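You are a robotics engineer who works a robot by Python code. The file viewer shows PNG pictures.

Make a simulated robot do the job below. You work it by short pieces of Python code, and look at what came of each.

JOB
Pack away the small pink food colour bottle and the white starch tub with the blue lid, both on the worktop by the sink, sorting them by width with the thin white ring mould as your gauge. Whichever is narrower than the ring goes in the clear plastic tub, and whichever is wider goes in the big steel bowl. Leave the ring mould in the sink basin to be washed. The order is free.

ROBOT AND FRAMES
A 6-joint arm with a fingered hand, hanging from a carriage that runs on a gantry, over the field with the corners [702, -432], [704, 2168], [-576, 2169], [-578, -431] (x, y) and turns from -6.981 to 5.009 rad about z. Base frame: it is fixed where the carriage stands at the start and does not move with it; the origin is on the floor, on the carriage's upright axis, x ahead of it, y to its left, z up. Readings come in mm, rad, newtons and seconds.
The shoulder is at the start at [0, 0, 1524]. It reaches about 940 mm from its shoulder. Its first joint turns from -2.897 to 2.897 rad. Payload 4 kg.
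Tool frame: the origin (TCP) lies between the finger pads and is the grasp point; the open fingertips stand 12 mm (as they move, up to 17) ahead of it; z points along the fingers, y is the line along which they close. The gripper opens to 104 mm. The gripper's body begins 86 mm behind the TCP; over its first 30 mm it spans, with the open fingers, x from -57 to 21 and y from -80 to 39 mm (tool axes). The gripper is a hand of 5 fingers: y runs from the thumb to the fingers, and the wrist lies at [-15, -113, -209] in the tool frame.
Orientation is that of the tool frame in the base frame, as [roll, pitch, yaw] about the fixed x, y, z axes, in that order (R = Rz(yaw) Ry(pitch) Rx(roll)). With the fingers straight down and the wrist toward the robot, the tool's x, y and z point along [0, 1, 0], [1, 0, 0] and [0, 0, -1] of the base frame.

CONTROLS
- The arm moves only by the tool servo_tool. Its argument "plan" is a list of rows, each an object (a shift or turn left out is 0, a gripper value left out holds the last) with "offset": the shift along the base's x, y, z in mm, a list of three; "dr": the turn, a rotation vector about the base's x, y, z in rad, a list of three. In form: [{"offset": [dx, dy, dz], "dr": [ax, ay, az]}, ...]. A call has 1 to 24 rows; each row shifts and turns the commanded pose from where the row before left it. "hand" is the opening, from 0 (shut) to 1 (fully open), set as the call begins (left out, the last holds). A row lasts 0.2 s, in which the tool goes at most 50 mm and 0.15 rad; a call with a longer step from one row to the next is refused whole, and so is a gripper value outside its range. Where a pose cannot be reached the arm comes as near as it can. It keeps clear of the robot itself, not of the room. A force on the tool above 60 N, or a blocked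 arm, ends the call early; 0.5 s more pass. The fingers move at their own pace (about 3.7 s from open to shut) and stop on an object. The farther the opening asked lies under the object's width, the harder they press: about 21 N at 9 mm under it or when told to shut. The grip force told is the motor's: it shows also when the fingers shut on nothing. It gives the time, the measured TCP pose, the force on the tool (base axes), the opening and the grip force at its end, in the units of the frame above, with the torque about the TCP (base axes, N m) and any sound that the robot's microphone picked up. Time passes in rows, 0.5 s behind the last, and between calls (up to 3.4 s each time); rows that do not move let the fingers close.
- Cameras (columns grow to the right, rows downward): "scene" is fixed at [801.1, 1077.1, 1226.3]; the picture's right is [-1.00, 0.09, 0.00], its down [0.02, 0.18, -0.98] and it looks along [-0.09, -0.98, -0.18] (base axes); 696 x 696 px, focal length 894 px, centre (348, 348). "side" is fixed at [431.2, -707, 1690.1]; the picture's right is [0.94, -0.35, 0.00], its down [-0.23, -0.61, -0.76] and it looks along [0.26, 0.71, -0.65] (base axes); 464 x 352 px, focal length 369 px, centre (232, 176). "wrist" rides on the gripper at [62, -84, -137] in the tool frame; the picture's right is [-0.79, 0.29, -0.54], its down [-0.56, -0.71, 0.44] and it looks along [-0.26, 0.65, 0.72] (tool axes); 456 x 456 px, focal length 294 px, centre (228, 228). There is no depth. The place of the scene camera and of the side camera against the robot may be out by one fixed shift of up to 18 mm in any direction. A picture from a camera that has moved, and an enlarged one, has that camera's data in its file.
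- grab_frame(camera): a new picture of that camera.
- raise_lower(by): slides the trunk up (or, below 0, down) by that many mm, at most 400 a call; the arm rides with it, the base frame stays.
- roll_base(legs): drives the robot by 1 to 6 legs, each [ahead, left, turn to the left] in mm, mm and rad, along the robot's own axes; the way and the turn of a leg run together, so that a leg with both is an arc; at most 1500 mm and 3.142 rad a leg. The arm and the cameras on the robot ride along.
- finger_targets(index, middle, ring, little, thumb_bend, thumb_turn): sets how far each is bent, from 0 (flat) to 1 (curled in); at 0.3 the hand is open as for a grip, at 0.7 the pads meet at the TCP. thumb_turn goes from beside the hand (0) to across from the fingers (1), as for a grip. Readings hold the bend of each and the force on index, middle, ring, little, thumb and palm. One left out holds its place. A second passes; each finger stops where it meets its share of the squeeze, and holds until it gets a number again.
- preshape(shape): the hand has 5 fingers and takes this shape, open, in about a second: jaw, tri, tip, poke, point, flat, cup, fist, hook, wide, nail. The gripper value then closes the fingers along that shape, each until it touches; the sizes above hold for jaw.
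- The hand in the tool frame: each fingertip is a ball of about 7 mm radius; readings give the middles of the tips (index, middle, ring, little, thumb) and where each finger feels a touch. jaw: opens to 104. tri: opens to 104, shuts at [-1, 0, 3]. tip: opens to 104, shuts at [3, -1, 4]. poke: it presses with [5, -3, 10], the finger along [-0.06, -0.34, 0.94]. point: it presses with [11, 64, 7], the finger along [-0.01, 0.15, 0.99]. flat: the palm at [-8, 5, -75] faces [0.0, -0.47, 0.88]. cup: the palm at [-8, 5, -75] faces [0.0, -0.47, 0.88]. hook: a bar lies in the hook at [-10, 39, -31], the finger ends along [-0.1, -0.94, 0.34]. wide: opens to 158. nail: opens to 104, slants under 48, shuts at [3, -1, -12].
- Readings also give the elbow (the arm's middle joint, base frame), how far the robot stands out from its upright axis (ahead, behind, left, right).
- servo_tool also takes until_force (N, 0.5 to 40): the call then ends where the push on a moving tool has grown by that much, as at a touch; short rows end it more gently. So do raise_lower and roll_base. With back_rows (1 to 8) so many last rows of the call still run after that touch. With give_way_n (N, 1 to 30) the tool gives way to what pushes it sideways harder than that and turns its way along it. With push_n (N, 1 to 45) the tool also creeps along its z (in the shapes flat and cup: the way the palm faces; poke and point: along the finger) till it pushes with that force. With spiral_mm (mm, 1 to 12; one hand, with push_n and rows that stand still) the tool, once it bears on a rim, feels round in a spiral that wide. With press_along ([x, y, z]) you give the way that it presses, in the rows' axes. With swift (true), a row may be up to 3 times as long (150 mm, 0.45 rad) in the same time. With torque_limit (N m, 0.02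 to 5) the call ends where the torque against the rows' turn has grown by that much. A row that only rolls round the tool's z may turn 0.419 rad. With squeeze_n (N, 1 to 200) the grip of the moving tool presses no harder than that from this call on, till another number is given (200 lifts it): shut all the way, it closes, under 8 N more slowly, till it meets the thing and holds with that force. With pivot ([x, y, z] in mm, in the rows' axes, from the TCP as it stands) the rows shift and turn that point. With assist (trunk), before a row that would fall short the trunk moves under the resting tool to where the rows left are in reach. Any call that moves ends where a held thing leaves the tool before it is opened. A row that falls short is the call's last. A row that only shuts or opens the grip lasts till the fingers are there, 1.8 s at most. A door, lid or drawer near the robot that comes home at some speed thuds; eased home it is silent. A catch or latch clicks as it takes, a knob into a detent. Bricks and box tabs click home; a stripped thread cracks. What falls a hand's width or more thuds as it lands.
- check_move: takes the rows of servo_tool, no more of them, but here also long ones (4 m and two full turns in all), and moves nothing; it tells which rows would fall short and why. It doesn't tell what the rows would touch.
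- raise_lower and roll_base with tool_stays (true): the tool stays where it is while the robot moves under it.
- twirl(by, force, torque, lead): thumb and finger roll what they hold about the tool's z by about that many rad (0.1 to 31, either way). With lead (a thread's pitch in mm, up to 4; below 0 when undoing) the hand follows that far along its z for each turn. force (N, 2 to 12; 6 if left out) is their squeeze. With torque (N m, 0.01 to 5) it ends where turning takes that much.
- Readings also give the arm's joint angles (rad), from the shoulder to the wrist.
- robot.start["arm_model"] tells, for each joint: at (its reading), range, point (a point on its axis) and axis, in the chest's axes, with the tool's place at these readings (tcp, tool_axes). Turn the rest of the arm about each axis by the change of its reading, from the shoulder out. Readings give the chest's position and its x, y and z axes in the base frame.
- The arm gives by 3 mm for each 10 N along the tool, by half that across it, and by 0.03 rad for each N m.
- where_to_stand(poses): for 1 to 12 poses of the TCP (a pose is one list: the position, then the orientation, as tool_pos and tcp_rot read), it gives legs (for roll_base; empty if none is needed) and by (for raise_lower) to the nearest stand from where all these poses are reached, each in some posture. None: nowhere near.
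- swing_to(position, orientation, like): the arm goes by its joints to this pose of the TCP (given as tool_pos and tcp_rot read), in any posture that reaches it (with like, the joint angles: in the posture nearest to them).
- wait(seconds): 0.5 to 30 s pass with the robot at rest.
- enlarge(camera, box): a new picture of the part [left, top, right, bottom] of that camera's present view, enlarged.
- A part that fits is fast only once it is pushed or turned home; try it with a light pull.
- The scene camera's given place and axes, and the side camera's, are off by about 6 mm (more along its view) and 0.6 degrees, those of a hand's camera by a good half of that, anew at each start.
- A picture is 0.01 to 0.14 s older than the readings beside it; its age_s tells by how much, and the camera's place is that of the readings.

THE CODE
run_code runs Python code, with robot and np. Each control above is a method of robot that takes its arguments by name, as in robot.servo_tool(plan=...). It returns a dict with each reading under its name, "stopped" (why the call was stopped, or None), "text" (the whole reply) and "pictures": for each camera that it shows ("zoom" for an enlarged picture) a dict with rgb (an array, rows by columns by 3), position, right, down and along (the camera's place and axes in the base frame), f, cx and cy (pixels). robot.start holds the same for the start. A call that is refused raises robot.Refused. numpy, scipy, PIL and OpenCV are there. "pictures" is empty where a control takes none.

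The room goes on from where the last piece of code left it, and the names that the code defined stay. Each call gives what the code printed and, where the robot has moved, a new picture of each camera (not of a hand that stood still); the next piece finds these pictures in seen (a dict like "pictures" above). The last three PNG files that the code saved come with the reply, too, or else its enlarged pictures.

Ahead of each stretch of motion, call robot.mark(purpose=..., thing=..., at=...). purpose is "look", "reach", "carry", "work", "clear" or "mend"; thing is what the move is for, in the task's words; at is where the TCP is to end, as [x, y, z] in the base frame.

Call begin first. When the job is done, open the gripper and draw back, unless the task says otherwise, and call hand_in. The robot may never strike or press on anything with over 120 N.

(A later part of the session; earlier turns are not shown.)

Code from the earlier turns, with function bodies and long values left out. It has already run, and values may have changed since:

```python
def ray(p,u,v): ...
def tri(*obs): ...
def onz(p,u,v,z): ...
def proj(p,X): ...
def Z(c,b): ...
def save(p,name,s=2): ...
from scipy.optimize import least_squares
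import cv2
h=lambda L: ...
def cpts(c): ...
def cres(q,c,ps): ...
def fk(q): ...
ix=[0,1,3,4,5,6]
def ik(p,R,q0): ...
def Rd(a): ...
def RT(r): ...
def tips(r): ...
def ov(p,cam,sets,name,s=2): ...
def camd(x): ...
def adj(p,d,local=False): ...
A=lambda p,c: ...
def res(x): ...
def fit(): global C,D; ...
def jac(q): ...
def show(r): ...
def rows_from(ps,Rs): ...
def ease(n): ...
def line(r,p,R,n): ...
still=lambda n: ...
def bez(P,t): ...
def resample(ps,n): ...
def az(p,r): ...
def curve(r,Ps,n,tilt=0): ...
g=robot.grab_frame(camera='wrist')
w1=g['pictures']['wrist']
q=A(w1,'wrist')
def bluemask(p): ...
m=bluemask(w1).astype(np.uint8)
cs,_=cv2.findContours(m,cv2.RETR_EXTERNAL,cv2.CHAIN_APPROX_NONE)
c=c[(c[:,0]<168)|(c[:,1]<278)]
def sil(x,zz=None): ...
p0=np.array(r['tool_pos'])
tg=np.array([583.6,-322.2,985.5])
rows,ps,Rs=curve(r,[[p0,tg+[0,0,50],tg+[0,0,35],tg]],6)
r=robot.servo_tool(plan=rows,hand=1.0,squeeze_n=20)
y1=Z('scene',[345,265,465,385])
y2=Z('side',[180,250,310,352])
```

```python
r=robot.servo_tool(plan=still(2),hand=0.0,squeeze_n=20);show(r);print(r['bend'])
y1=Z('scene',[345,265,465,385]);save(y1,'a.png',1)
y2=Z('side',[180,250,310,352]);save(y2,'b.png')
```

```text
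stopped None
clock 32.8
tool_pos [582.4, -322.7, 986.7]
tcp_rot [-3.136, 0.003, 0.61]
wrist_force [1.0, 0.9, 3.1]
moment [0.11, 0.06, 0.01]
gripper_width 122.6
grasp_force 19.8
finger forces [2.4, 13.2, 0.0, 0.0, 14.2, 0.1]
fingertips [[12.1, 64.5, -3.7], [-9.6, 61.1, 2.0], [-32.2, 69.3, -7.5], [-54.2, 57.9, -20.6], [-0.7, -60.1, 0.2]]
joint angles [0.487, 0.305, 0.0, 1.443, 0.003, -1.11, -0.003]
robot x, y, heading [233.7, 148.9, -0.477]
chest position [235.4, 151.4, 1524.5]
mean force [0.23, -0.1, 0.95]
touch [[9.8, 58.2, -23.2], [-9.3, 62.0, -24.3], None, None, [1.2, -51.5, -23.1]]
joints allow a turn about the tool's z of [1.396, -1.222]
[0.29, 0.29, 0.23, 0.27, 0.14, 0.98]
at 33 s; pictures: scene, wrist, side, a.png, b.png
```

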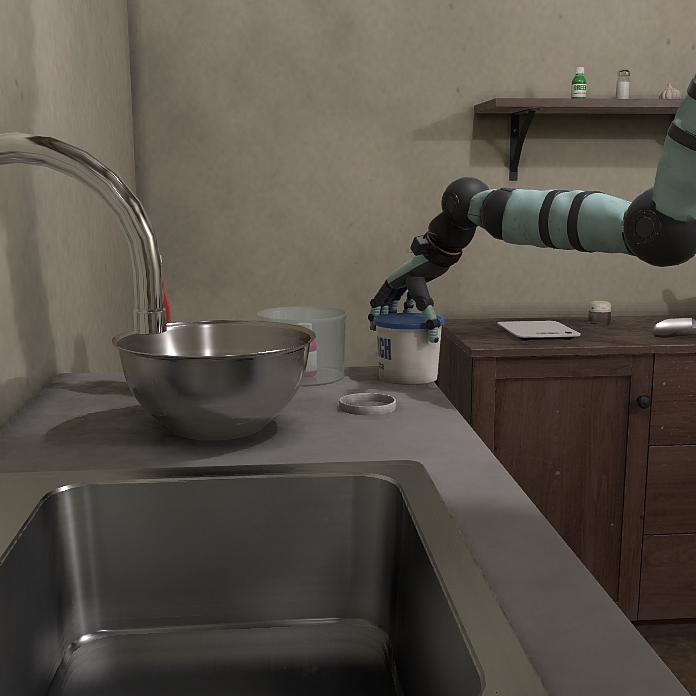

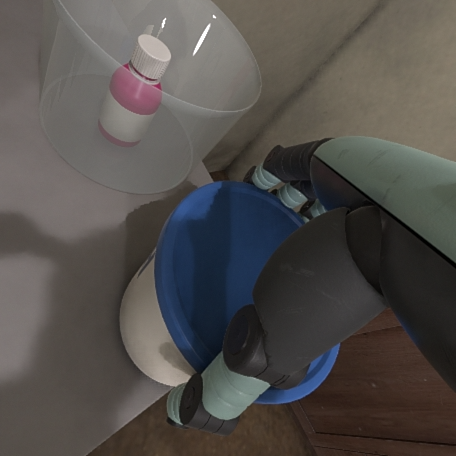

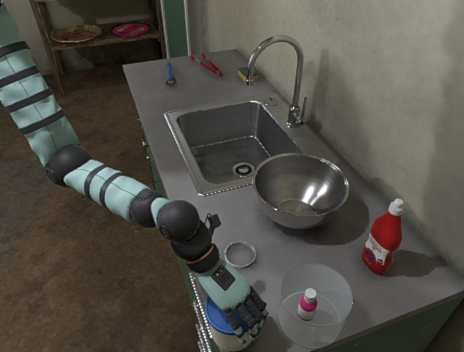

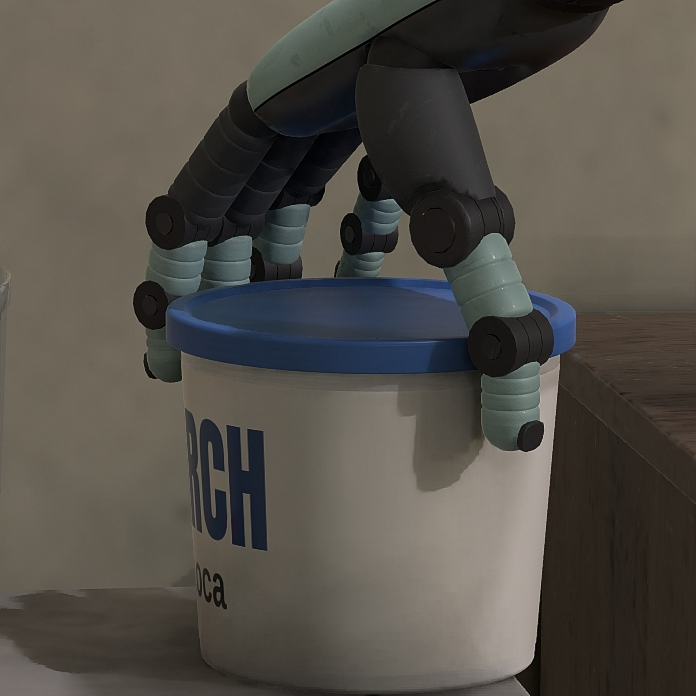

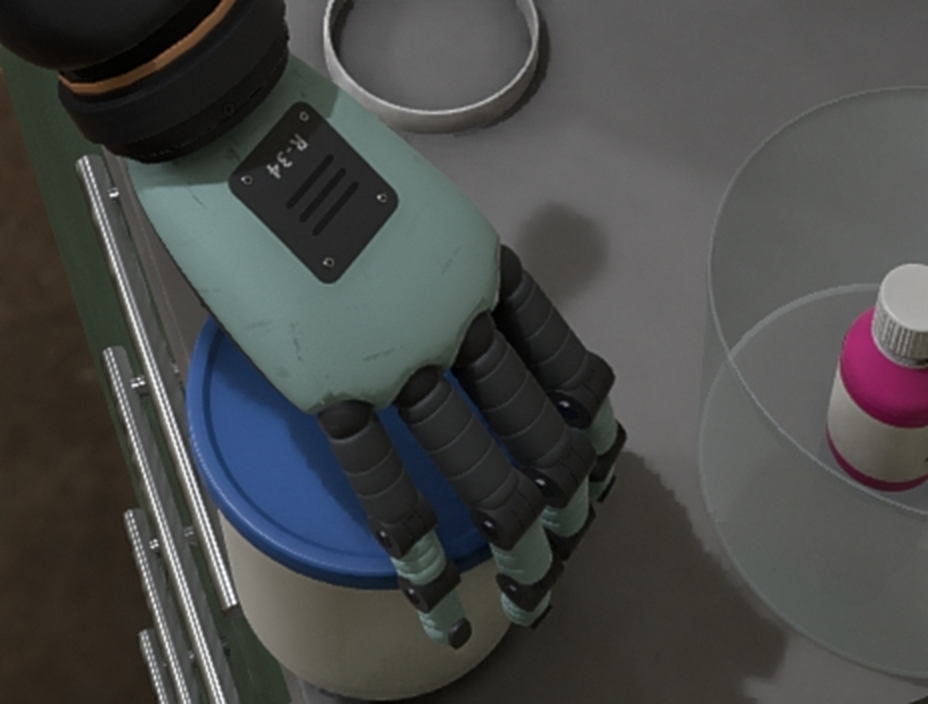

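```python
robot.mark(purpose='carry',thing='white starch tub with the blue lid',at=[873,-48,990])
rg_st=r
r=robot.servo_tool(plan=[{'offset':[0,0,d]} for d in (2,4,5,5)]);show(r);print(r['bend'])
y1=Z('scene',[345,265,465,385]);save(y1,'a.png',1)
```

```text
stopped None
clock 34.2
tool_pos [581.5, -321.6, 1001.1]
tcp_rot [-3.138, 0.003, 0.61]
wrist_force [1.2, -0.3, -0.9]
moment [0.02, -0.05, 0.0]
gripper_width 116.8
grasp_force 20.1
finger forces [4.1, 14.9, 0.0, 0.1, 17.9, 0.0]
fingertips [[12.4, 63.2, -1.3], [-10.4, 60.5, 4.6], [-32.2, 69.3, -7.5], [-55.5, 55.4, -18.3], [-0.4, -58.5, -0.1]]
joint angles [0.489, 0.305, 0.0, 1.489, 0.002, -1.152, -0.003]
robot x, y, heading [233.7, 148.9, -0.477]
chest position [235.3, 151.6, 1524.5]
touch [[9.5, 55.8, -22.1], [-10.2, 59.8, -20.5], None, None, [0.1, -53.7, -20.2]]
joints allow a turn about the tool's z of [0.0, -1.222]
[0.29, 0.3, 0.23, 0.3, 0.38, 0.98]
at 34 s; pictures: scene, wrist, side, a.png
```

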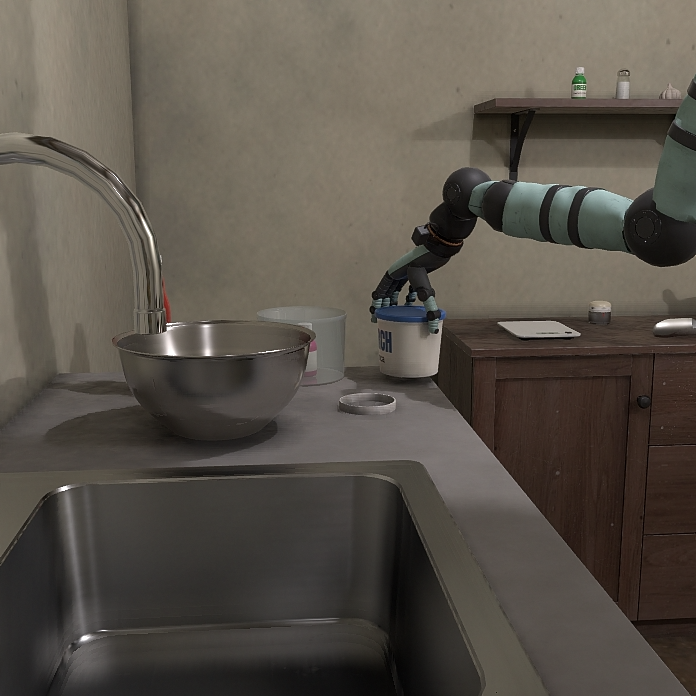

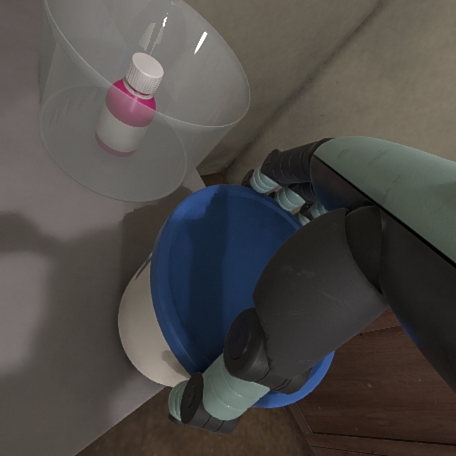

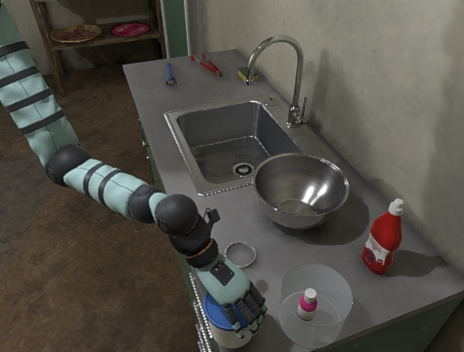

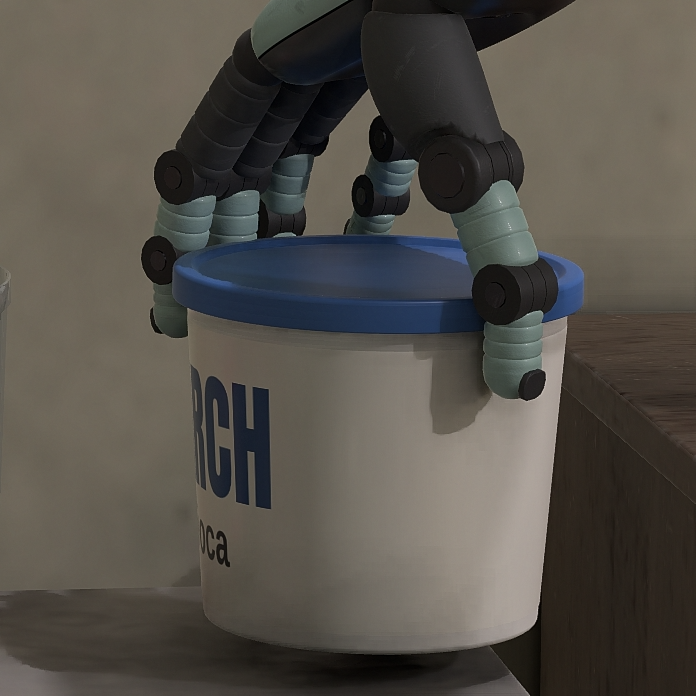

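```python
def lidfit(r,guess):
    global q,c
    w=robot.grab_frame(camera='wrist')['pictures']['wrist'];q=A(w,'wrist')
    m=bluemask(w).astype(np.uint8);cs,_=cv2.findContours(m,cv2.RETR_EXTERNAL,cv2.CHAIN_APPROX_NONE)
    cc=np.concatenate([k[:,0,:] for k in cs if len(k)>80]).astype(np.float32);H=cv2.convexHull(cc)
    c=np.array([k for k in cc if abs(cv2.pointPolygonTest(H,(float(k[0]),float(k[1])),True))<1.0])+.5
    s=least_squares(sil,guess,diff_step=1e-3,loss='soft_l1');R,t=RT(r)
    print('lid',s.x,np.std(s.fun),'in tool',R.T@(s.x-t));return R.T@(s.x-t)
lt=lidfit(r,[574,-329,1023.])
def simpath(r,ps,Rs):
    Cx=np.array(r['chest axes']).T;cp=np.array(r['chest position']);qq=r['joint angles']
    for p,R in zip(ps,Rs):
        qq,e=ik(Cx.T@(p-cp),Cx.T@R,qq);o=p+R@[-10,2.5,78]
        print(p.round(),qq[ix].round(2),round(e,1),'det',round(np.linalg.det(jac(qq)),2),'bot',round(o[2]),'gap tub',round(np.linalg.norm(o[:2]-C['tubtop'][:2])-131),'gap bowl',round(np.linalg.norm(o[:2]-C['bowl'][:2])-187))
p0=np.array(r['tool_pos'])
rows,ps,Rs=curve(r,[[p0,p0+[5,0,50],[650,-315,1125],[735,-250,1135]],[[735,-250,1135],[790,-205,1141],[860,-100,1145],[875,-50,1128]]],16)
simpath(r,ps,Rs);print(robot.check_move(plan=rows)['text'])
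```

```text
lid [ 577.945 -327.117 1025.742] 0.5887998988622486 in tool [ -6.148   2.397 -24.633]
[ 582. -322. 1001.] [ 0.49  0.31  1.48  0.   -1.15 -0.01] 0.0 det -0.65 bot 923 gap tub 47 gap bowl 216
[ 585. -321. 1016.] [ 0.48  0.32  1.52  0.   -1.19 -0.01] 0.0 det -0.57 bot 938 gap tub 44 gap bowl 214
[ 592. -320. 1036.] [ 0.47  0.33  1.55  0.   -1.24 -0.01] 0.0 det -0.48 bot 958 gap tub 36 gap bowl 207
[ 606. -317. 1058.] [ 0.45  0.36  1.57  0.   -1.29 -0.  ] 0.0 det -0.38 bot 980 gap tub 24 gap bowl 195
[ 625. -311. 1080.] [ 0.42  0.4   1.59  0.   -1.35 -0.  ] 0.0 det -0.28 bot 1002 gap tub 6 gap bowl 177
[ 650. -301. 1101.] [ 0.38  0.44  1.59 -0.   -1.39 -0.  ] 0.0 det -0.2 bot 1023 gap tub -13 gap bowl 153
[ 679. -287. 1118.] [ 0.33  0.48  1.58 -0.   -1.42  0.  ] 0.0 det -0.14 bot 1040 gap tub -30 gap bowl 123
[ 710. -268. 1130.] [ 0.27  0.52  1.56 -0.01 -1.43  0.  ] 0.0 det -0.11 bot 1052 gap tub -35 gap bowl 89
[ 741. -245. 1136.] [ 0.22  0.55  1.53 -0.01 -1.43  0.  ] 0.0 det -0.13 bot 1058 gap tub -23 gap bowl 52
[ 768. -218. 1138.] [ 0.16  0.56  1.5  -0.01 -1.42  0.  ] 0.0 det -0.14 bot 1060 gap tub 5 gap bowl 14
[ 793. -189. 1140.] [ 0.1   0.58  1.48 -0.01 -1.42  0.  ] 0.0 det -0.16 bot 1062 gap tub 37 gap bowl -24
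[ 814. -160. 1140.] [ 0.04  0.59  1.47 -0.01 -1.41  0.  ] 0.0 det -0.18 bot 1062 gap tub 71 gap bowl -60
[ 833. -132. 1140.] [-0.01  0.6   1.44 -0.   -1.4   0.  ] 0.0 det -0.2 bot 1062 gap tub 104 gap bowl -94
[ 849. -106. 1138.] [-0.05  0.61  1.42 -0.   -1.39  0.  ] 0.0 det -0.23 bot 1060 gap tub 134 gap bowl -124
[ 861.  -83. 1135.] [-0.09  0.61  1.41 -0.   -1.37  0.  ] 0.0 det -0.26 bot 1057 gap tub 160 gap bowl -150
[ 870.  -64. 1132.] [-0.13  0.61  1.39 -0.   -1.36 -0.  ] 0.0 det -0.29 bot 1054 gap tub 181 gap bowl -171
[ 875.  -50. 1128.] [-0.15  0.61  1.38  0.   -1.35 -0.  ] 0.0 det -0.32 bot 1050 gap tub 196 gap bowl -185
every row is in reach
fingertips at the last pose, as now bent (base frame): [[939.0, -59.0, 1130.0], [929.0, -79.0, 1124.0], [931.0, -103.0, 1136.0], [910.0, -120.0, 1146.0], [820.0, -31.0, 1128.0]]
at 34 s; pictures: scene, wrist, side
```

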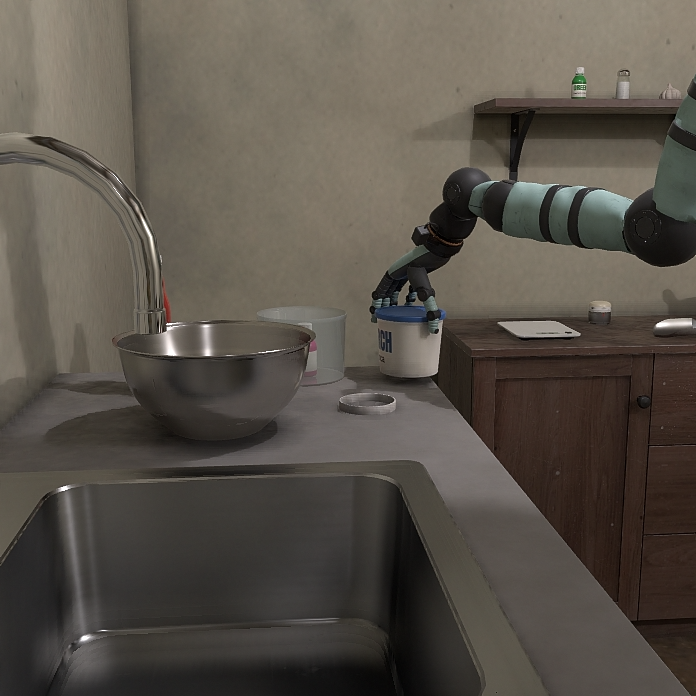

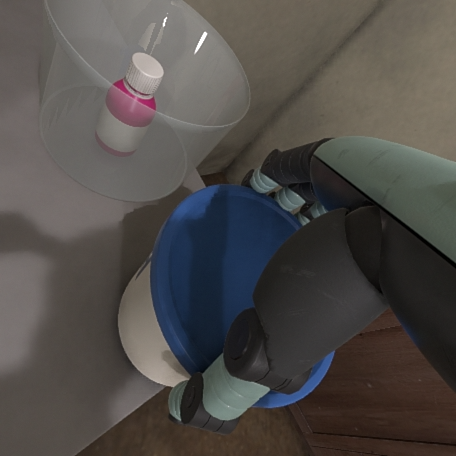

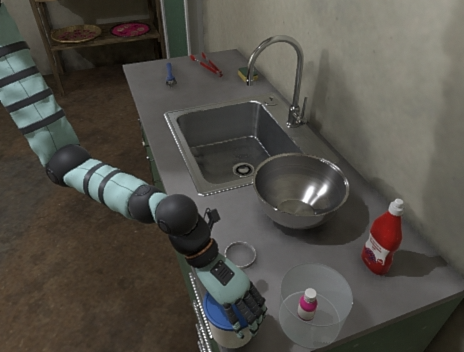

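```python
for tilt,up in ((0.1,0),(0,40),(0.05,40)):
    rr=dict(r);rr['tool_pos']=list(np.array(r['tool_pos'])+[0,0,up]);rr['chest position']=list(np.array(r['chest position'])+[0,0,up])
    p0=np.array(rr['tool_pos']);print(tilt,up)
    rows,ps,Rs=curve(rr,[[p0,p0+[10,10,50],[660,-255,1125],[735,-200,1136]],[[735,-200,1136],[790,-160,1144],[850,-85,1145],[875,-53,1125]]],16,tilt)
    simpath(rr,ps,Rs)
```

```text
0.1 0
[ 582. -322. 1001.] [ 0.49  0.31  1.48  0.   -1.15 -0.01] 0.0 det -0.65 bot 923 gap tub 47 gap bowl 216
[ 585. -318. 1014.] [ 0.48  0.3   1.53  0.   -1.18 -0.01] 0.0 det -0.59 bot 937 gap tub 43 gap bowl 211
[ 593. -311. 1032.] [ 0.46  0.3   1.58  0.   -1.21 -0.  ] 0.0 det -0.52 bot 954 gap tub 36 gap bowl 201
[ 605. -301. 1051.] [ 0.44  0.3   1.63 -0.   -1.25 -0.  ] 0.0 det -0.44 bot 973 gap tub 26 gap bowl 185
[ 621. -288. 1070.] [ 0.4   0.3   1.68 -0.   -1.29 -0.  ] 0.0 det -0.36 bot 993 gap tub 15 gap bowl 164
[ 641. -272. 1090.] [ 0.36  0.31  1.72 -0.   -1.32 -0.  ] 0.0 det -0.29 bot 1012 gap tub 4 gap bowl 138
[ 664. -254. 1107.] [ 0.31  0.33  1.75 -0.01 -1.35  0.  ] 0.0 det -0.22 bot 1030 gap tub -3 gap bowl 109
[ 690. -234. 1122.] [ 0.25  0.36  1.76 -0.01 -1.37  0.  ] 0.0 det -0.18 bot 1045 gap tub -2 gap bowl 76
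[ 718. -212. 1132.] [ 0.2   0.39  1.74 -0.01 -1.38  0.01] 0.0 det -0.16 bot 1055 gap tub 8 gap bowl 40
[ 747. -191. 1138.] [ 0.14  0.42  1.71 -0.01 -1.38  0.01] 0.0 det -0.17 bot 1060 gap tub 27 gap bowl 4
[ 774. -167. 1140.] [ 0.08  0.45  1.66 -0.01 -1.38  0.01] 0.0 det -0.18 bot 1063 gap tub 53 gap bowl -32
[ 799. -143. 1141.] [ 0.03  0.49  1.62 -0.01 -1.39  0.  ] 0.0 det -0.19 bot 1064 gap tub 82 gap bowl -66
[ 820. -119. 1141.] [-0.02  0.52  1.57 -0.   -1.38  0.  ] 0.0 det -0.21 bot 1063 gap tub 111 gap bowl -98
[ 839.  -97. 1139.] [-0.06  0.55  1.51 -0.   -1.38  0.  ] 0.0 det -0.23 bot 1061 gap tub 138 gap bowl -127
[ 855.  -79. 1135.] [-0.1   0.58  1.46 -0.   -1.37  0.  ] 0.0 det -0.26 bot 1057 gap tub 161 gap bowl -151
[ 867.  -64. 1130.] [-0.12  0.6   1.41 -0.   -1.35 -0.  ] 0.0 det -0.3 bot 1052 gap tub 180 gap bowl -170
[ 875.  -53. 1125.] [-0.14  0.61  1.37  0.   -1.34 -0.  ] 0.0 det -0.34 bot 1047 gap tub 193 gap bowl -183
0 40
[ 582. -322. 1041.] [ 0.49  0.31  1.48  0.   -1.15 -0.01] 0.0 det -0.65 bot 963 gap tub 47 gap bowl 216
[ 585. -318. 1054.] [ 0.48  0.31  1.52  0.   -1.18 -0.01] 0.0 det -0.58 bot 976 gap tub 44 gap bowl 211
[ 594. -310. 1069.] [ 0.46  0.31  1.56  0.   -1.23 -0.  ] 0.0 det -0.49 bot 991 gap tub 37 gap bowl 199
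[ 608. -299. 1084.] [ 0.43  0.32  1.6   0.   -1.27 -0.  ] 0.0 det -0.41 bot 1006 gap tub 27 gap bowl 181
[ 626. -284. 1098.] [ 0.39  0.33  1.62 -0.   -1.31 -0.  ] 0.0 det -0.33 bot 1020 gap tub 16 gap bowl 158
[ 648. -267. 1111.] [ 0.34  0.35  1.64 -0.   -1.34 -0.  ] 0.0 det -0.27 bot 1033 gap tub 7 gap bowl 130
[ 672. -247. 1121.] [ 0.29  0.37  1.64 -0.   -1.37 -0.  ] 0.0 det -0.23 bot 1043 gap tub 3 gap bowl 99
[ 699. -227. 1129.] [ 0.24  0.39  1.63 -0.   -1.38  0.  ] 0.0 det -0.21 bot 1051 gap tub 7 gap bowl 65
[ 726. -206. 1135.] [ 0.18  0.42  1.61 -0.01 -1.38  0.  ] 0.0 det -0.21 bot 1057 gap tub 18 gap bowl 31
[ 754. -185. 1138.] [ 0.13  0.45  1.57 -0.   -1.37  0.  ] 0.0 det -0.23 bot 1060 gap tub 37 gap bowl -4
[ 779. -162. 1141.] [ 0.07  0.47  1.53 -0.   -1.36  0.  ] 0.0 det -0.26 bot 1063 gap tub 61 gap bowl -38
[ 802. -139. 1141.] [ 0.02  0.5   1.49 -0.   -1.35  0.  ] 0.0 det -0.3 bot 1063 gap tub 88 gap bowl -71
[ 823. -116. 1141.] [-0.02  0.52  1.45 -0.   -1.33  0.  ] 0.0 det -0.34 bot 1063 gap tub 116 gap bowl -102
[ 841.  -95. 1138.] [-0.06  0.54  1.41 -0.   -1.31  0.  ] 0.0 det -0.4 bot 1060 gap tub 141 gap bowl -129
[ 856.  -77. 1135.] [-0.1   0.56  1.37 -0.   -1.28  0.  ] 0.0 det -0.45 bot 1057 gap tub 163 gap bowl -152
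[ 867.  -63. 1130.] [-0.12  0.57  1.33 -0.   -1.26 -0.  ] 0.0 det -0.51 bot 1052 gap tub 181 gap bowl -171
[ 875.  -53. 1125.] [-0.14  0.58  1.3   0.   -1.24 -0.  ] 0.0 det -0.55 bot 1047 gap tub 193 gap bowl -183
0.05 40
[ 582. -322. 1041.] [ 0.49  0.31  1.48  0.   -1.15 -0.01] 0.0 det -0.65 bot 963 gap tub 47 gap bowl 216
[ 585. -318. 1054.] [ 0.48  0.31  1.52  0.   -1.18 -0.01] 0.0 det -0.59 bot 976 gap tub 43 gap bowl 211
[ 594. -310. 1069.] [ 0.46  0.31  1.57  0.   -1.22 -0.  ] 0.0 det -0.51 bot 991 gap tub 36 gap bowl 199
[ 608. -299. 1084.] [ 0.43  0.31  1.61 -0.   -1.25 -0.  ] 0.0 det -0.44 bot 1006 gap tub 26 gap bowl 181
[ 626. -284. 1098.] [ 0.39  0.31  1.64 -0.   -1.28 -0.  ] 0.0 det -0.38 bot 1020 gap tub 14 gap bowl 158
[ 648. -267. 1111.] [ 0.34  0.32  1.66 -0.   -1.3  -0.  ] 0.0 det -0.33 bot 1033 gap tub 4 gap bowl 130
[ 672. -247. 1121.] [ 0.29  0.34  1.67 -0.   -1.32 -0.  ] 0.0 det -0.3 bot 1043 gap tub 0 gap bowl 98
[ 699. -227. 1129.] [ 0.24  0.36  1.66 -0.   -1.33  0.  ] 0.0 det -0.29 bot 1051 gap tub 3 gap bowl 65
[ 726. -206. 1135.] [ 0.18  0.39  1.64 -0.   -1.33  0.  ] 0.0 det -0.3 bot 1057 gap tub 15 gap bowl 30
[ 754. -185. 1138.] [ 0.13  0.42  1.6  -0.   -1.33  0.  ] 0.0 det -0.32 bot 1061 gap tub 34 gap bowl -4
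[ 779. -162. 1141.] [ 0.07  0.45  1.56 -0.   -1.32  0.  ] 0.0 det -0.34 bot 1063 gap tub 60 gap bowl -39
[ 802. -139. 1141.] [ 0.02  0.47  1.52 -0.   -1.31  0.  ] 0.0 det -0.36 bot 1063 gap tub 88 gap bowl -71
[ 823. -116. 1141.] [-0.02  0.5   1.48 -0.   -1.3   0.  ] 0.0 det -0.39 bot 1063 gap tub 115 gap bowl -102
[ 841.  -95. 1138.] [-0.06  0.53  1.43 -0.   -1.29  0.  ] 0.0 det -0.43 bot 1060 gap tub 141 gap bowl -129
[ 856.  -77. 1135.] [-0.1   0.55  1.38 -0.   -1.27  0.  ] 0.0 det -0.47 bot 1057 gap tub 163 gap bowl -153
[ 867.  -63. 1130.] [-0.12  0.57  1.34 -0.   -1.25 -0.  ] 0.0 det -0.51 bot 1052 gap tub 181 gap bowl -171
[ 875.  -53. 1125.] [-0.14  0.58  1.3   0.   -1.24 -0.  ] 0.0 det -0.55 bot 1047 gap tub 193 gap bowl -183
at 34 s; pictures: none, as the robot has not moved
```

```python
r=robot.raise_lower(by=40);show(r)
if not r['stopped'] and r['finger forces'][4]>8:
    p0=np.array(r['tool_pos'])
    rows,ps,Rs=curve(r,[[p0,p0+[8,10,50],[650,-250,1128],[732,-196,1137]],[[732,-196,1137],[790,-158,1143],[850,-85,1145],[875,-53,1120]]],16)
    ck=robot.check_move(plan=rows)['text'];print(ck)
    if 'every row' in ck:
        r=robot.servo_tool(plan=rows);show(r)
lt=lidfit(r,np.array(r['tool_pos'])+[0,-6,24.])
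y1=Z('scene',[100,170,340,410]);ov(y1,'scene',[tips(r),cpts(C['bowl'])],'a.png',1)
y2=Z('side',[220,110,390,240]);ov(y2,'side',[tips(r),cpts(C['bowl'])],'b.png')
w1=robot.grab_frame(camera='wrist')['pictures']['wrist'];ov(w1,'wrist',[cpts(C['bowl']),cpts([873.4,-59,915,55])],'c.png')
```

```text
stopped None
clock 35.3
tool_pos [581.6, -321.0, 1040.9]
tcp_rot [-3.138, 0.003, 0.61]
wrist_force [-0.3, 0.3, -1.3]
moment [0.01, 0.0, -0.04]
gripper_width 116.9
grasp_force 20.0
finger forces [4.0, 17.4, 0.1, 0.0, 20.4, 0.1]
fingertips [[13.0, 63.5, -3.0], [-10.4, 60.5, 4.6], [-32.2, 69.3, -7.5], [-55.5, 55.4, -18.3], [-0.4, -58.5, -0.1]]
joint angles [0.489, 0.307, 0.0, 1.485, 0.0, -1.15, -0.003]
robot x, y, heading [233.7, 148.9, -0.477]
chest position [234.8, 151.7, 1563.4]
touch [[9.7, 56.6, -22.5], [-10.5, 59.7, -21.0], None, None, [0.4, -54.5, -19.1]]
every row is in reach
fingertips at the last pose, as now bent (base frame): [[939.0, -63.0, 1123.0], [929.0, -83.0, 1116.0], [931.0, -107.0, 1128.0], [909.0, -123.0, 1138.0], [820.0, -34.0, 1120.0]]
stopped None
clock 39.0
tool_pos [876.8, -52.6, 1120.1]
tcp_rot [-3.139, -0.005, 1.235]
wrist_force [-0.3, 0.4, -1.8]
moment [-0.01, 0.04, 0.02]
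gripper_width 115.6
grasp_force 20.0
finger forces [4.6, 18.6, 0.1, 0.1, 22.3, 0.1]
fingertips [[11.9, 65.3, -3.1], [-10.2, 61.6, 3.8], [-32.2, 69.3, -7.5], [-55.5, 55.4, -18.3], [0.0, -58.3, 1.3]]
joint angles [-0.145, 0.585, 0.0, 1.283, 0.002, -1.225, 0.005]
robot x, y, heading [233.7, 148.9, -0.477]
chest position [234.7, 151.6, 1563.4]
touch [[9.8, 57.4, -21.9], [-10.3, 60.9, -20.1], None, None, [0.4, -53.6, -17.5]]
joints allow a turn about the tool's z of [0.0, 0.0]
lid [ 877.288  -61.175 1143.844] 0.8703448072178275 in tool [ -7.816   3.225 -23.792]
at 39 s; pictures: scene, wrist, side, a.png, b.png, c.png
```

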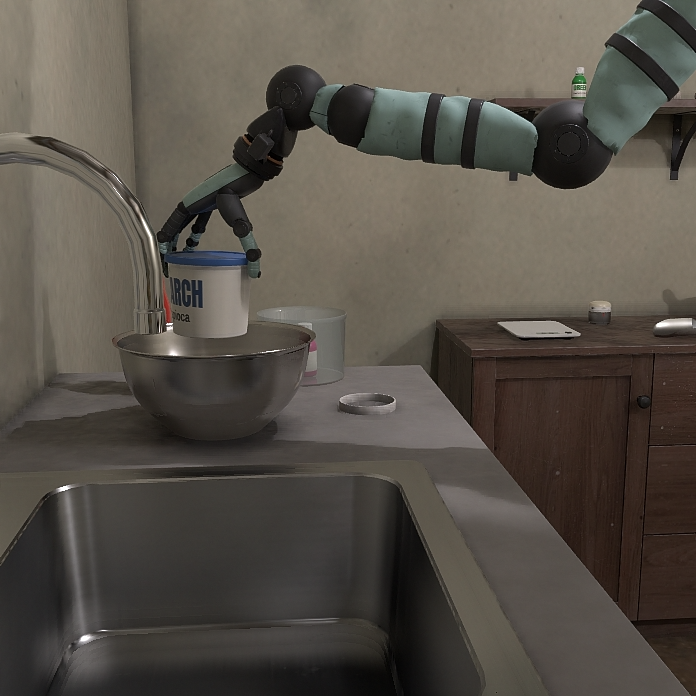

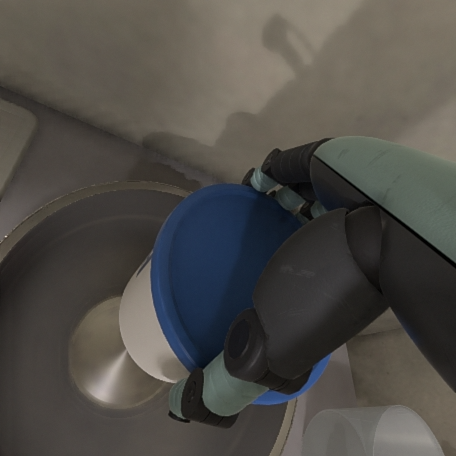

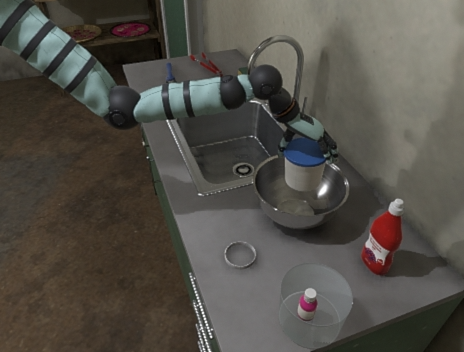

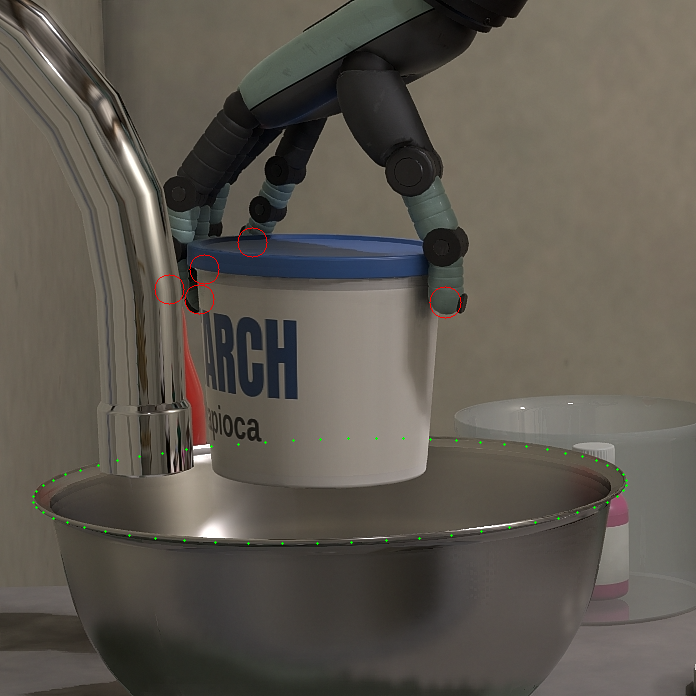

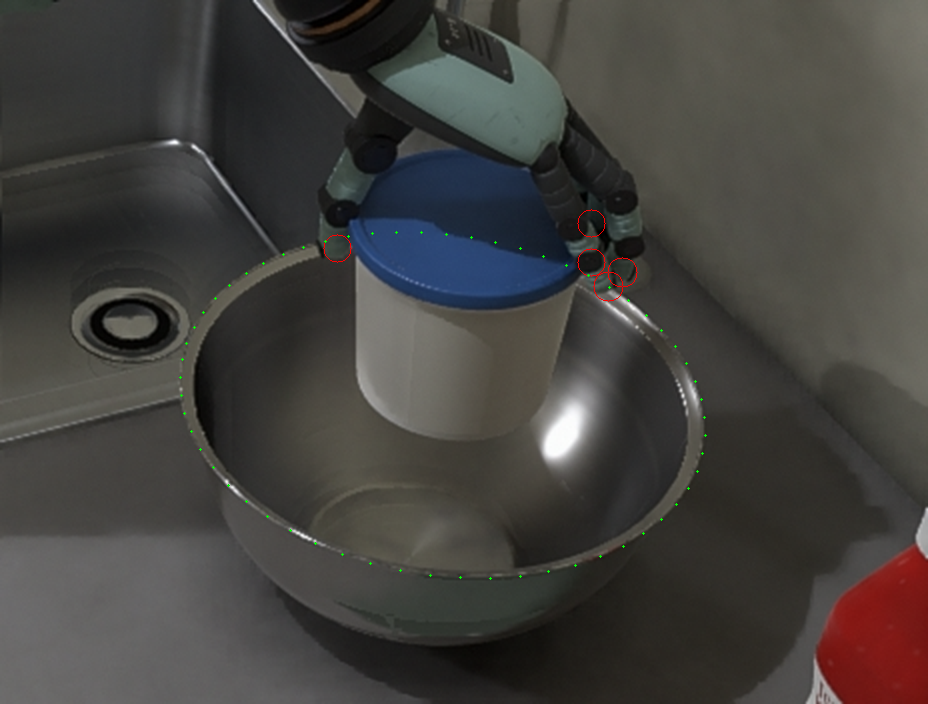

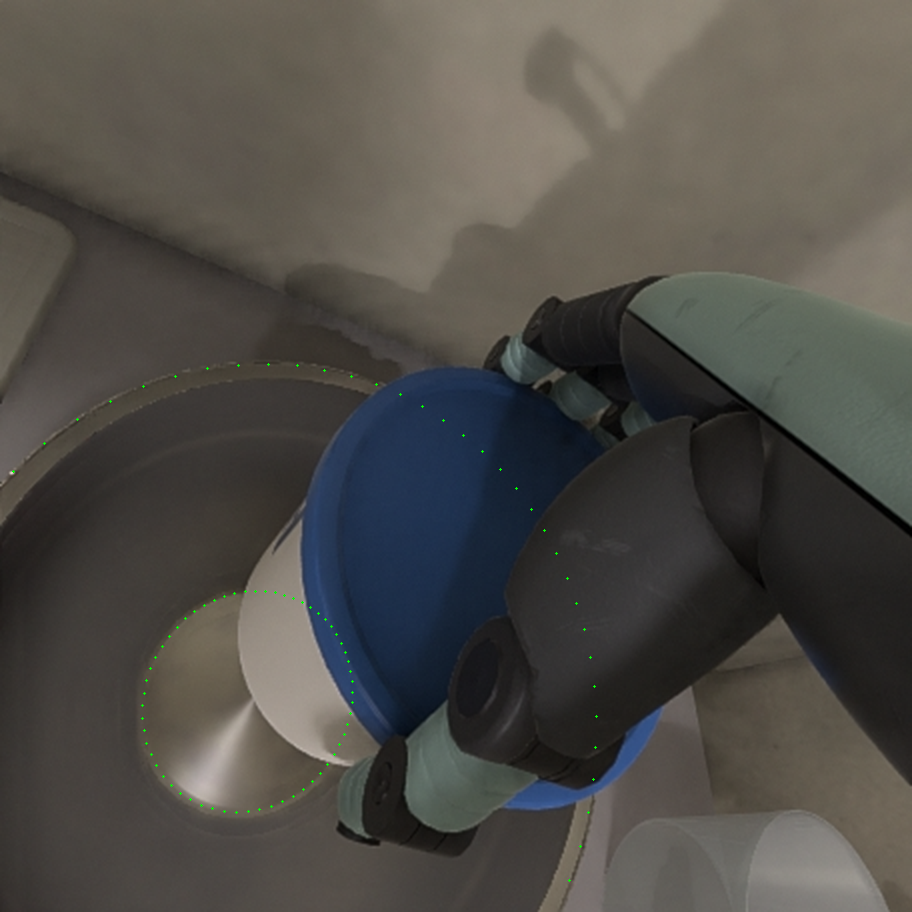

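```python
tg=[872.8,-50.8,1002]
rows=line(r,tg,Rd(az(tg,r)),7)
r=robot.servo_tool(plan=rows);show(r)
if not r['stopped']:
    r=robot.servo_tool(plan=[{'offset':[0,0,-2.5]}]*8,until_force=3);show(r)
y2=Z('side',[220,120,390,250]);ov(y2,'side',[tips(r),cpts(C['bowl'])],'b.png')
```

```text
stopped None
clock 40.9
tool_pos [871.2, -50.9, 1002.1]
tcp_rot [3.136, 0.002, 1.243]
wrist_force [-0.2, -0.8, -1.1]
moment [0.01, 0.03, 0.0]
gripper_width 115.5
grasp_force 19.4
finger forces [4.7, 18.3, 0.0, 0.0, 22.4, 0.1]
fingertips [[12.1, 63.7, -2.0], [-10.2, 61.6, 3.8], [-32.2, 69.3, -7.5], [-55.5, 55.4, -18.3], [0.0, -58.3, 1.3]]
joint angles [-0.145, 0.559, 0.0, 0.96, 0.0, -0.867, -0.003]
robot x, y, heading [233.7, 148.9, -0.477]
chest position [234.7, 151.7, 1563.4]
touch [[10.2, 57.2, -22.4], [-9.9, 61.2, -20.9], None, None, [-0.1, -53.0, -18.3]]
joints allow a turn about the tool's z of [0.698, -0.698]
stopped stopped in row 5: the force on the tool changed by as much as was asked; the commanded pose now lies on the row's line, as far along as the tool got
clock 42.4
tool_pos [873.1, -51.4, 998.1]
tcp_rot [3.138, 0.002, 1.243]
wrist_force [0.8, 0.5, -0.6]
moment [0.04, 0.05, 0.0]
gripper_width 115.1
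grasp_force 20.3
finger forces [4.5, 17.8, 0.0, 0.0, 22.2, 0.1]
fingertips [[12.5, 65.3, -3.3], [-10.2, 61.6, 3.8], [-32.2, 69.3, -7.5], [-55.5, 55.4, -18.3], [0.0, -58.3, 1.3]]
joint angles [-0.145, 0.567, 0.0, 0.929, 0.0, -0.846, -0.003]
robot x, y, heading [233.7, 148.9, -0.477]
chest position [234.8, 151.6, 1563.4]
touch [[9.6, 58.0, -22.0], [-9.7, 61.3, -21.2], None, None, [-0.1, -53.4, -17.4]]
joints allow a turn about the tool's z of [0.698, -0.524]
stopped in row 5 the force on the tool changed by as much as was asked; the commanded pose now lies on the row's line, as far along as the tool got
at 42 s; pictures: scene, wrist, side, b.png
```

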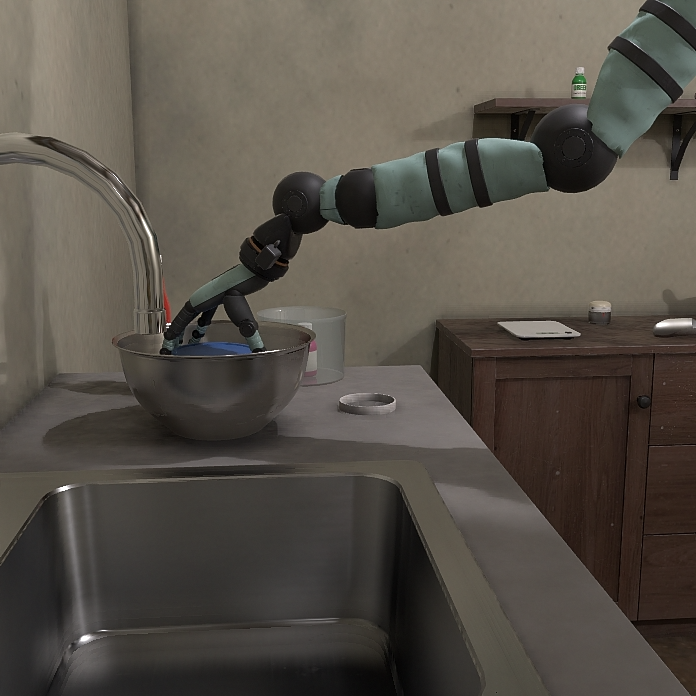

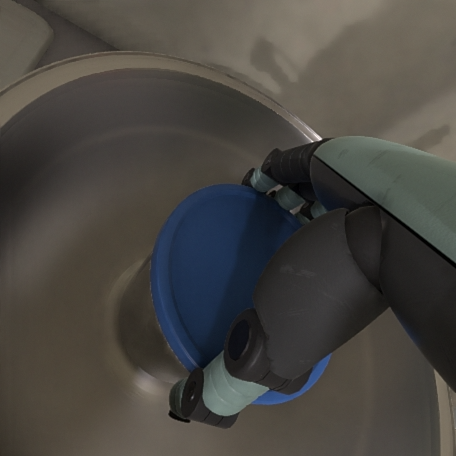

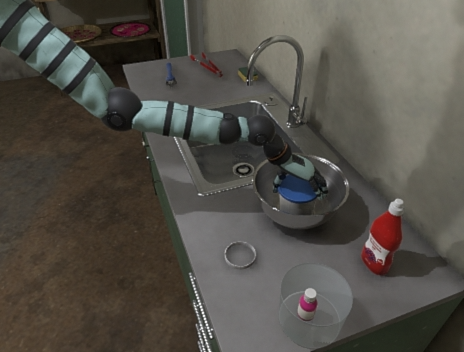

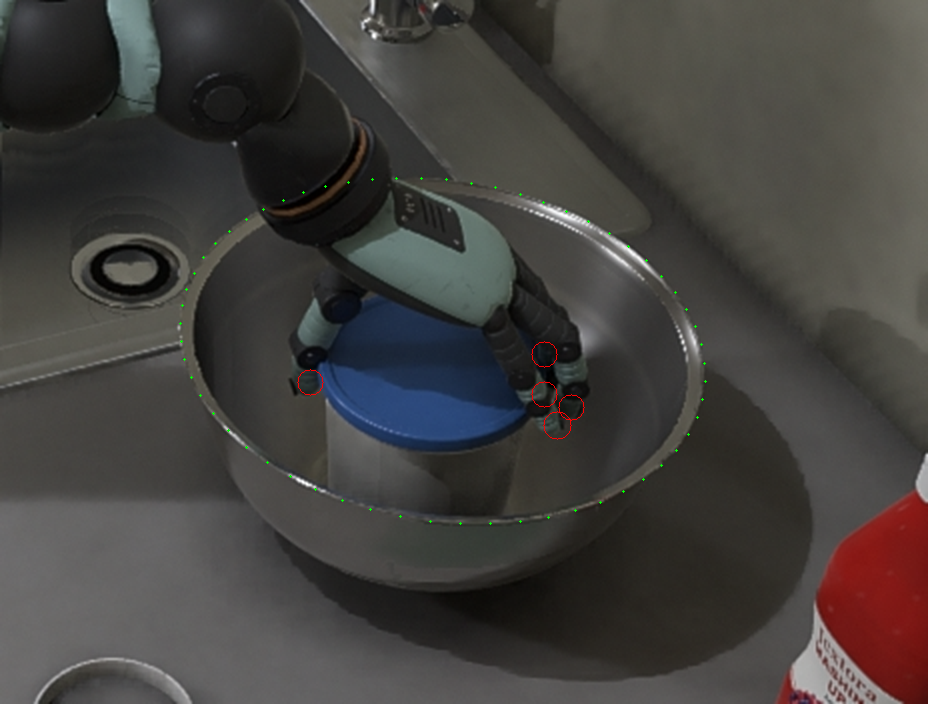

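```python
robot.mark(purpose='clear',thing='white starch tub with the blue lid',at=[873,-51,1065])
r=robot.servo_tool(plan=[{'offset':[0,0,-2]}]+still(4),hand=0.92);show(r)
if r['gripper_width']>135 and max(r['finger forces'])<0.6:
    robot.mark(purpose='reach',thing='thin white ring mould',at=[665,-149,925])
    p0=np.array(r['tool_pos']);tg=np.array([666,-149.5,975])
    rows,ps,Rs=curve(r,[[p0,p0+[0,0,60],[860,-57,1075],[790,-90,1075]],[[790,-90,1075],[690,-137,1075],tg+[0,0,85],tg]],13)
    ck=robot.check_move(plan=rows)['text'];print(ck,ps.round())
    if 'every row' in ck:
        r=robot.servo_tool(plan=rows);show(r)
        r=robot.preshape(shape='tri');show(r)
y1=Z('scene',[290,280,450,440]);ov(y1,'scene',[tips(r),cpts(C['ring'])],'a.png',1)
y2=Z('side',[180,140,380,290]);ov(y2,'side',[tips(r),cpts(C['bowl'])],'b.png')
w1=robot.grab_frame(camera='wrist')['pictures']['wrist'];ov(w1,'wrist',[tips(r)]+[cpts(C[n]) for n in ('ring','tubbot','bowl')],'c.png')
```

```text
stopped None
clock 43.9
tool_pos [870.5, -51.4, 994.0]
tcp_rot [3.136, 0.002, 1.243]
wrist_force [-0.5, 0.3, 0.5]
moment [0.0, -0.01, 0.02]
gripper_width 149.0
grasp_force 0.0
finger forces [0.0, 0.0, 0.1, 0.0, 0.1, 0.0]
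fingertips [[14.4, 83.6, -16.4], [-10.0, 79.7, -10.7], [-34.1, 84.9, -18.4], [-59.4, 72.4, -32.3], [-0.8, -80.8, -11.1]]
joint angles [-0.143, 0.564, 0.0, 0.929, 0.0, -0.84, -0.003]
robot x, y, heading [233.7, 148.9, -0.477]
chest position [234.8, 151.6, 1563.4]
mean force [0.66, -0.09, 0.73]
joints allow a turn about the tool's z of [0.698, -0.524]
every row is in reach
fingertips at the last pose, as now bent (base frame): [[743.0, -188.0, 991.0], [725.0, -205.0, 986.0], [715.0, -227.0, 994.0], [690.0, -240.0, 1007.0], [602.0, -101.0, 986.0]] [[ 870.  -51.  994.]
 [ 870.  -52. 1008.]
 [ 868.  -52. 1029.]
 [ 860.  -57. 1052.]
 [ 839.  -67. 1069.]
 [ 810.  -81. 1074.]
 [ 779.  -95. 1075.]
 [ 748. -110. 1074.]
 [ 717. -124. 1069.]
 [ 690. -137. 1057.]
 [ 674. -146. 1034.]
 [ 668. -149. 1010.]
 [ 666. -149.  989.]
 [ 666. -150.  975.]]
stopped None
clock 47.0
tool_pos [666.9, -150.3, 974.7]
tcp_rot [-3.138, 0.001, 0.934]
wrist_force [0.1, 0.0, 0.1]
moment [0.03, -0.01, 0.01]
gripper_width 145.5
grasp_force 0.1
finger forces [0.1, 0.1, 0.0, 0.1, 0.1, 0.1]
fingertips [[12.6, 78.0, -10.7], [-10.1, 80.0, -10.7], [-33.5, 79.8, -13.7], [-59.4, 72.4, -32.3], [-0.4, -81.1, -11.8]]
joint angles [0.164, 0.134, 0.0, 1.515, -0.003, -1.007, 0.0]
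robot x, y, heading [233.7, 148.9, -0.477]
chest position [234.8, 151.6, 1563.4]
joints allow a turn about the tool's z of [1.571, -1.396]
stopped None
clock 47.9
tool_pos [667.0, -150.3, 975.1]
tcp_rot [-3.138, 0.001, 0.934]
wrist_force [-0.6, 0.5, -0.8]
moment [0.04, -0.02, 0.0]
gripper_width 97.1
grasp_force 0.0
finger forces [0.1, 0.0, 0.0, 0.1, 0.0, 0.1]
fingertips [[11.2, 56.0, 3.8], [-9.4, 58.7, 3.1], [-26.6, -7.4, -49.4], [-42.4, -10.4, -58.1], [1.0, -59.8, 1.0]]
joint angles [0.162, 0.134, 0.0, 1.517, -0.002, -1.007, 0.0]
robot x, y, heading [233.7, 148.9, -0.477]
chest position [234.8, 151.6, 1563.4]
at 49 s; pictures: scene, wrist, side, a.png, b.png, c.png
```

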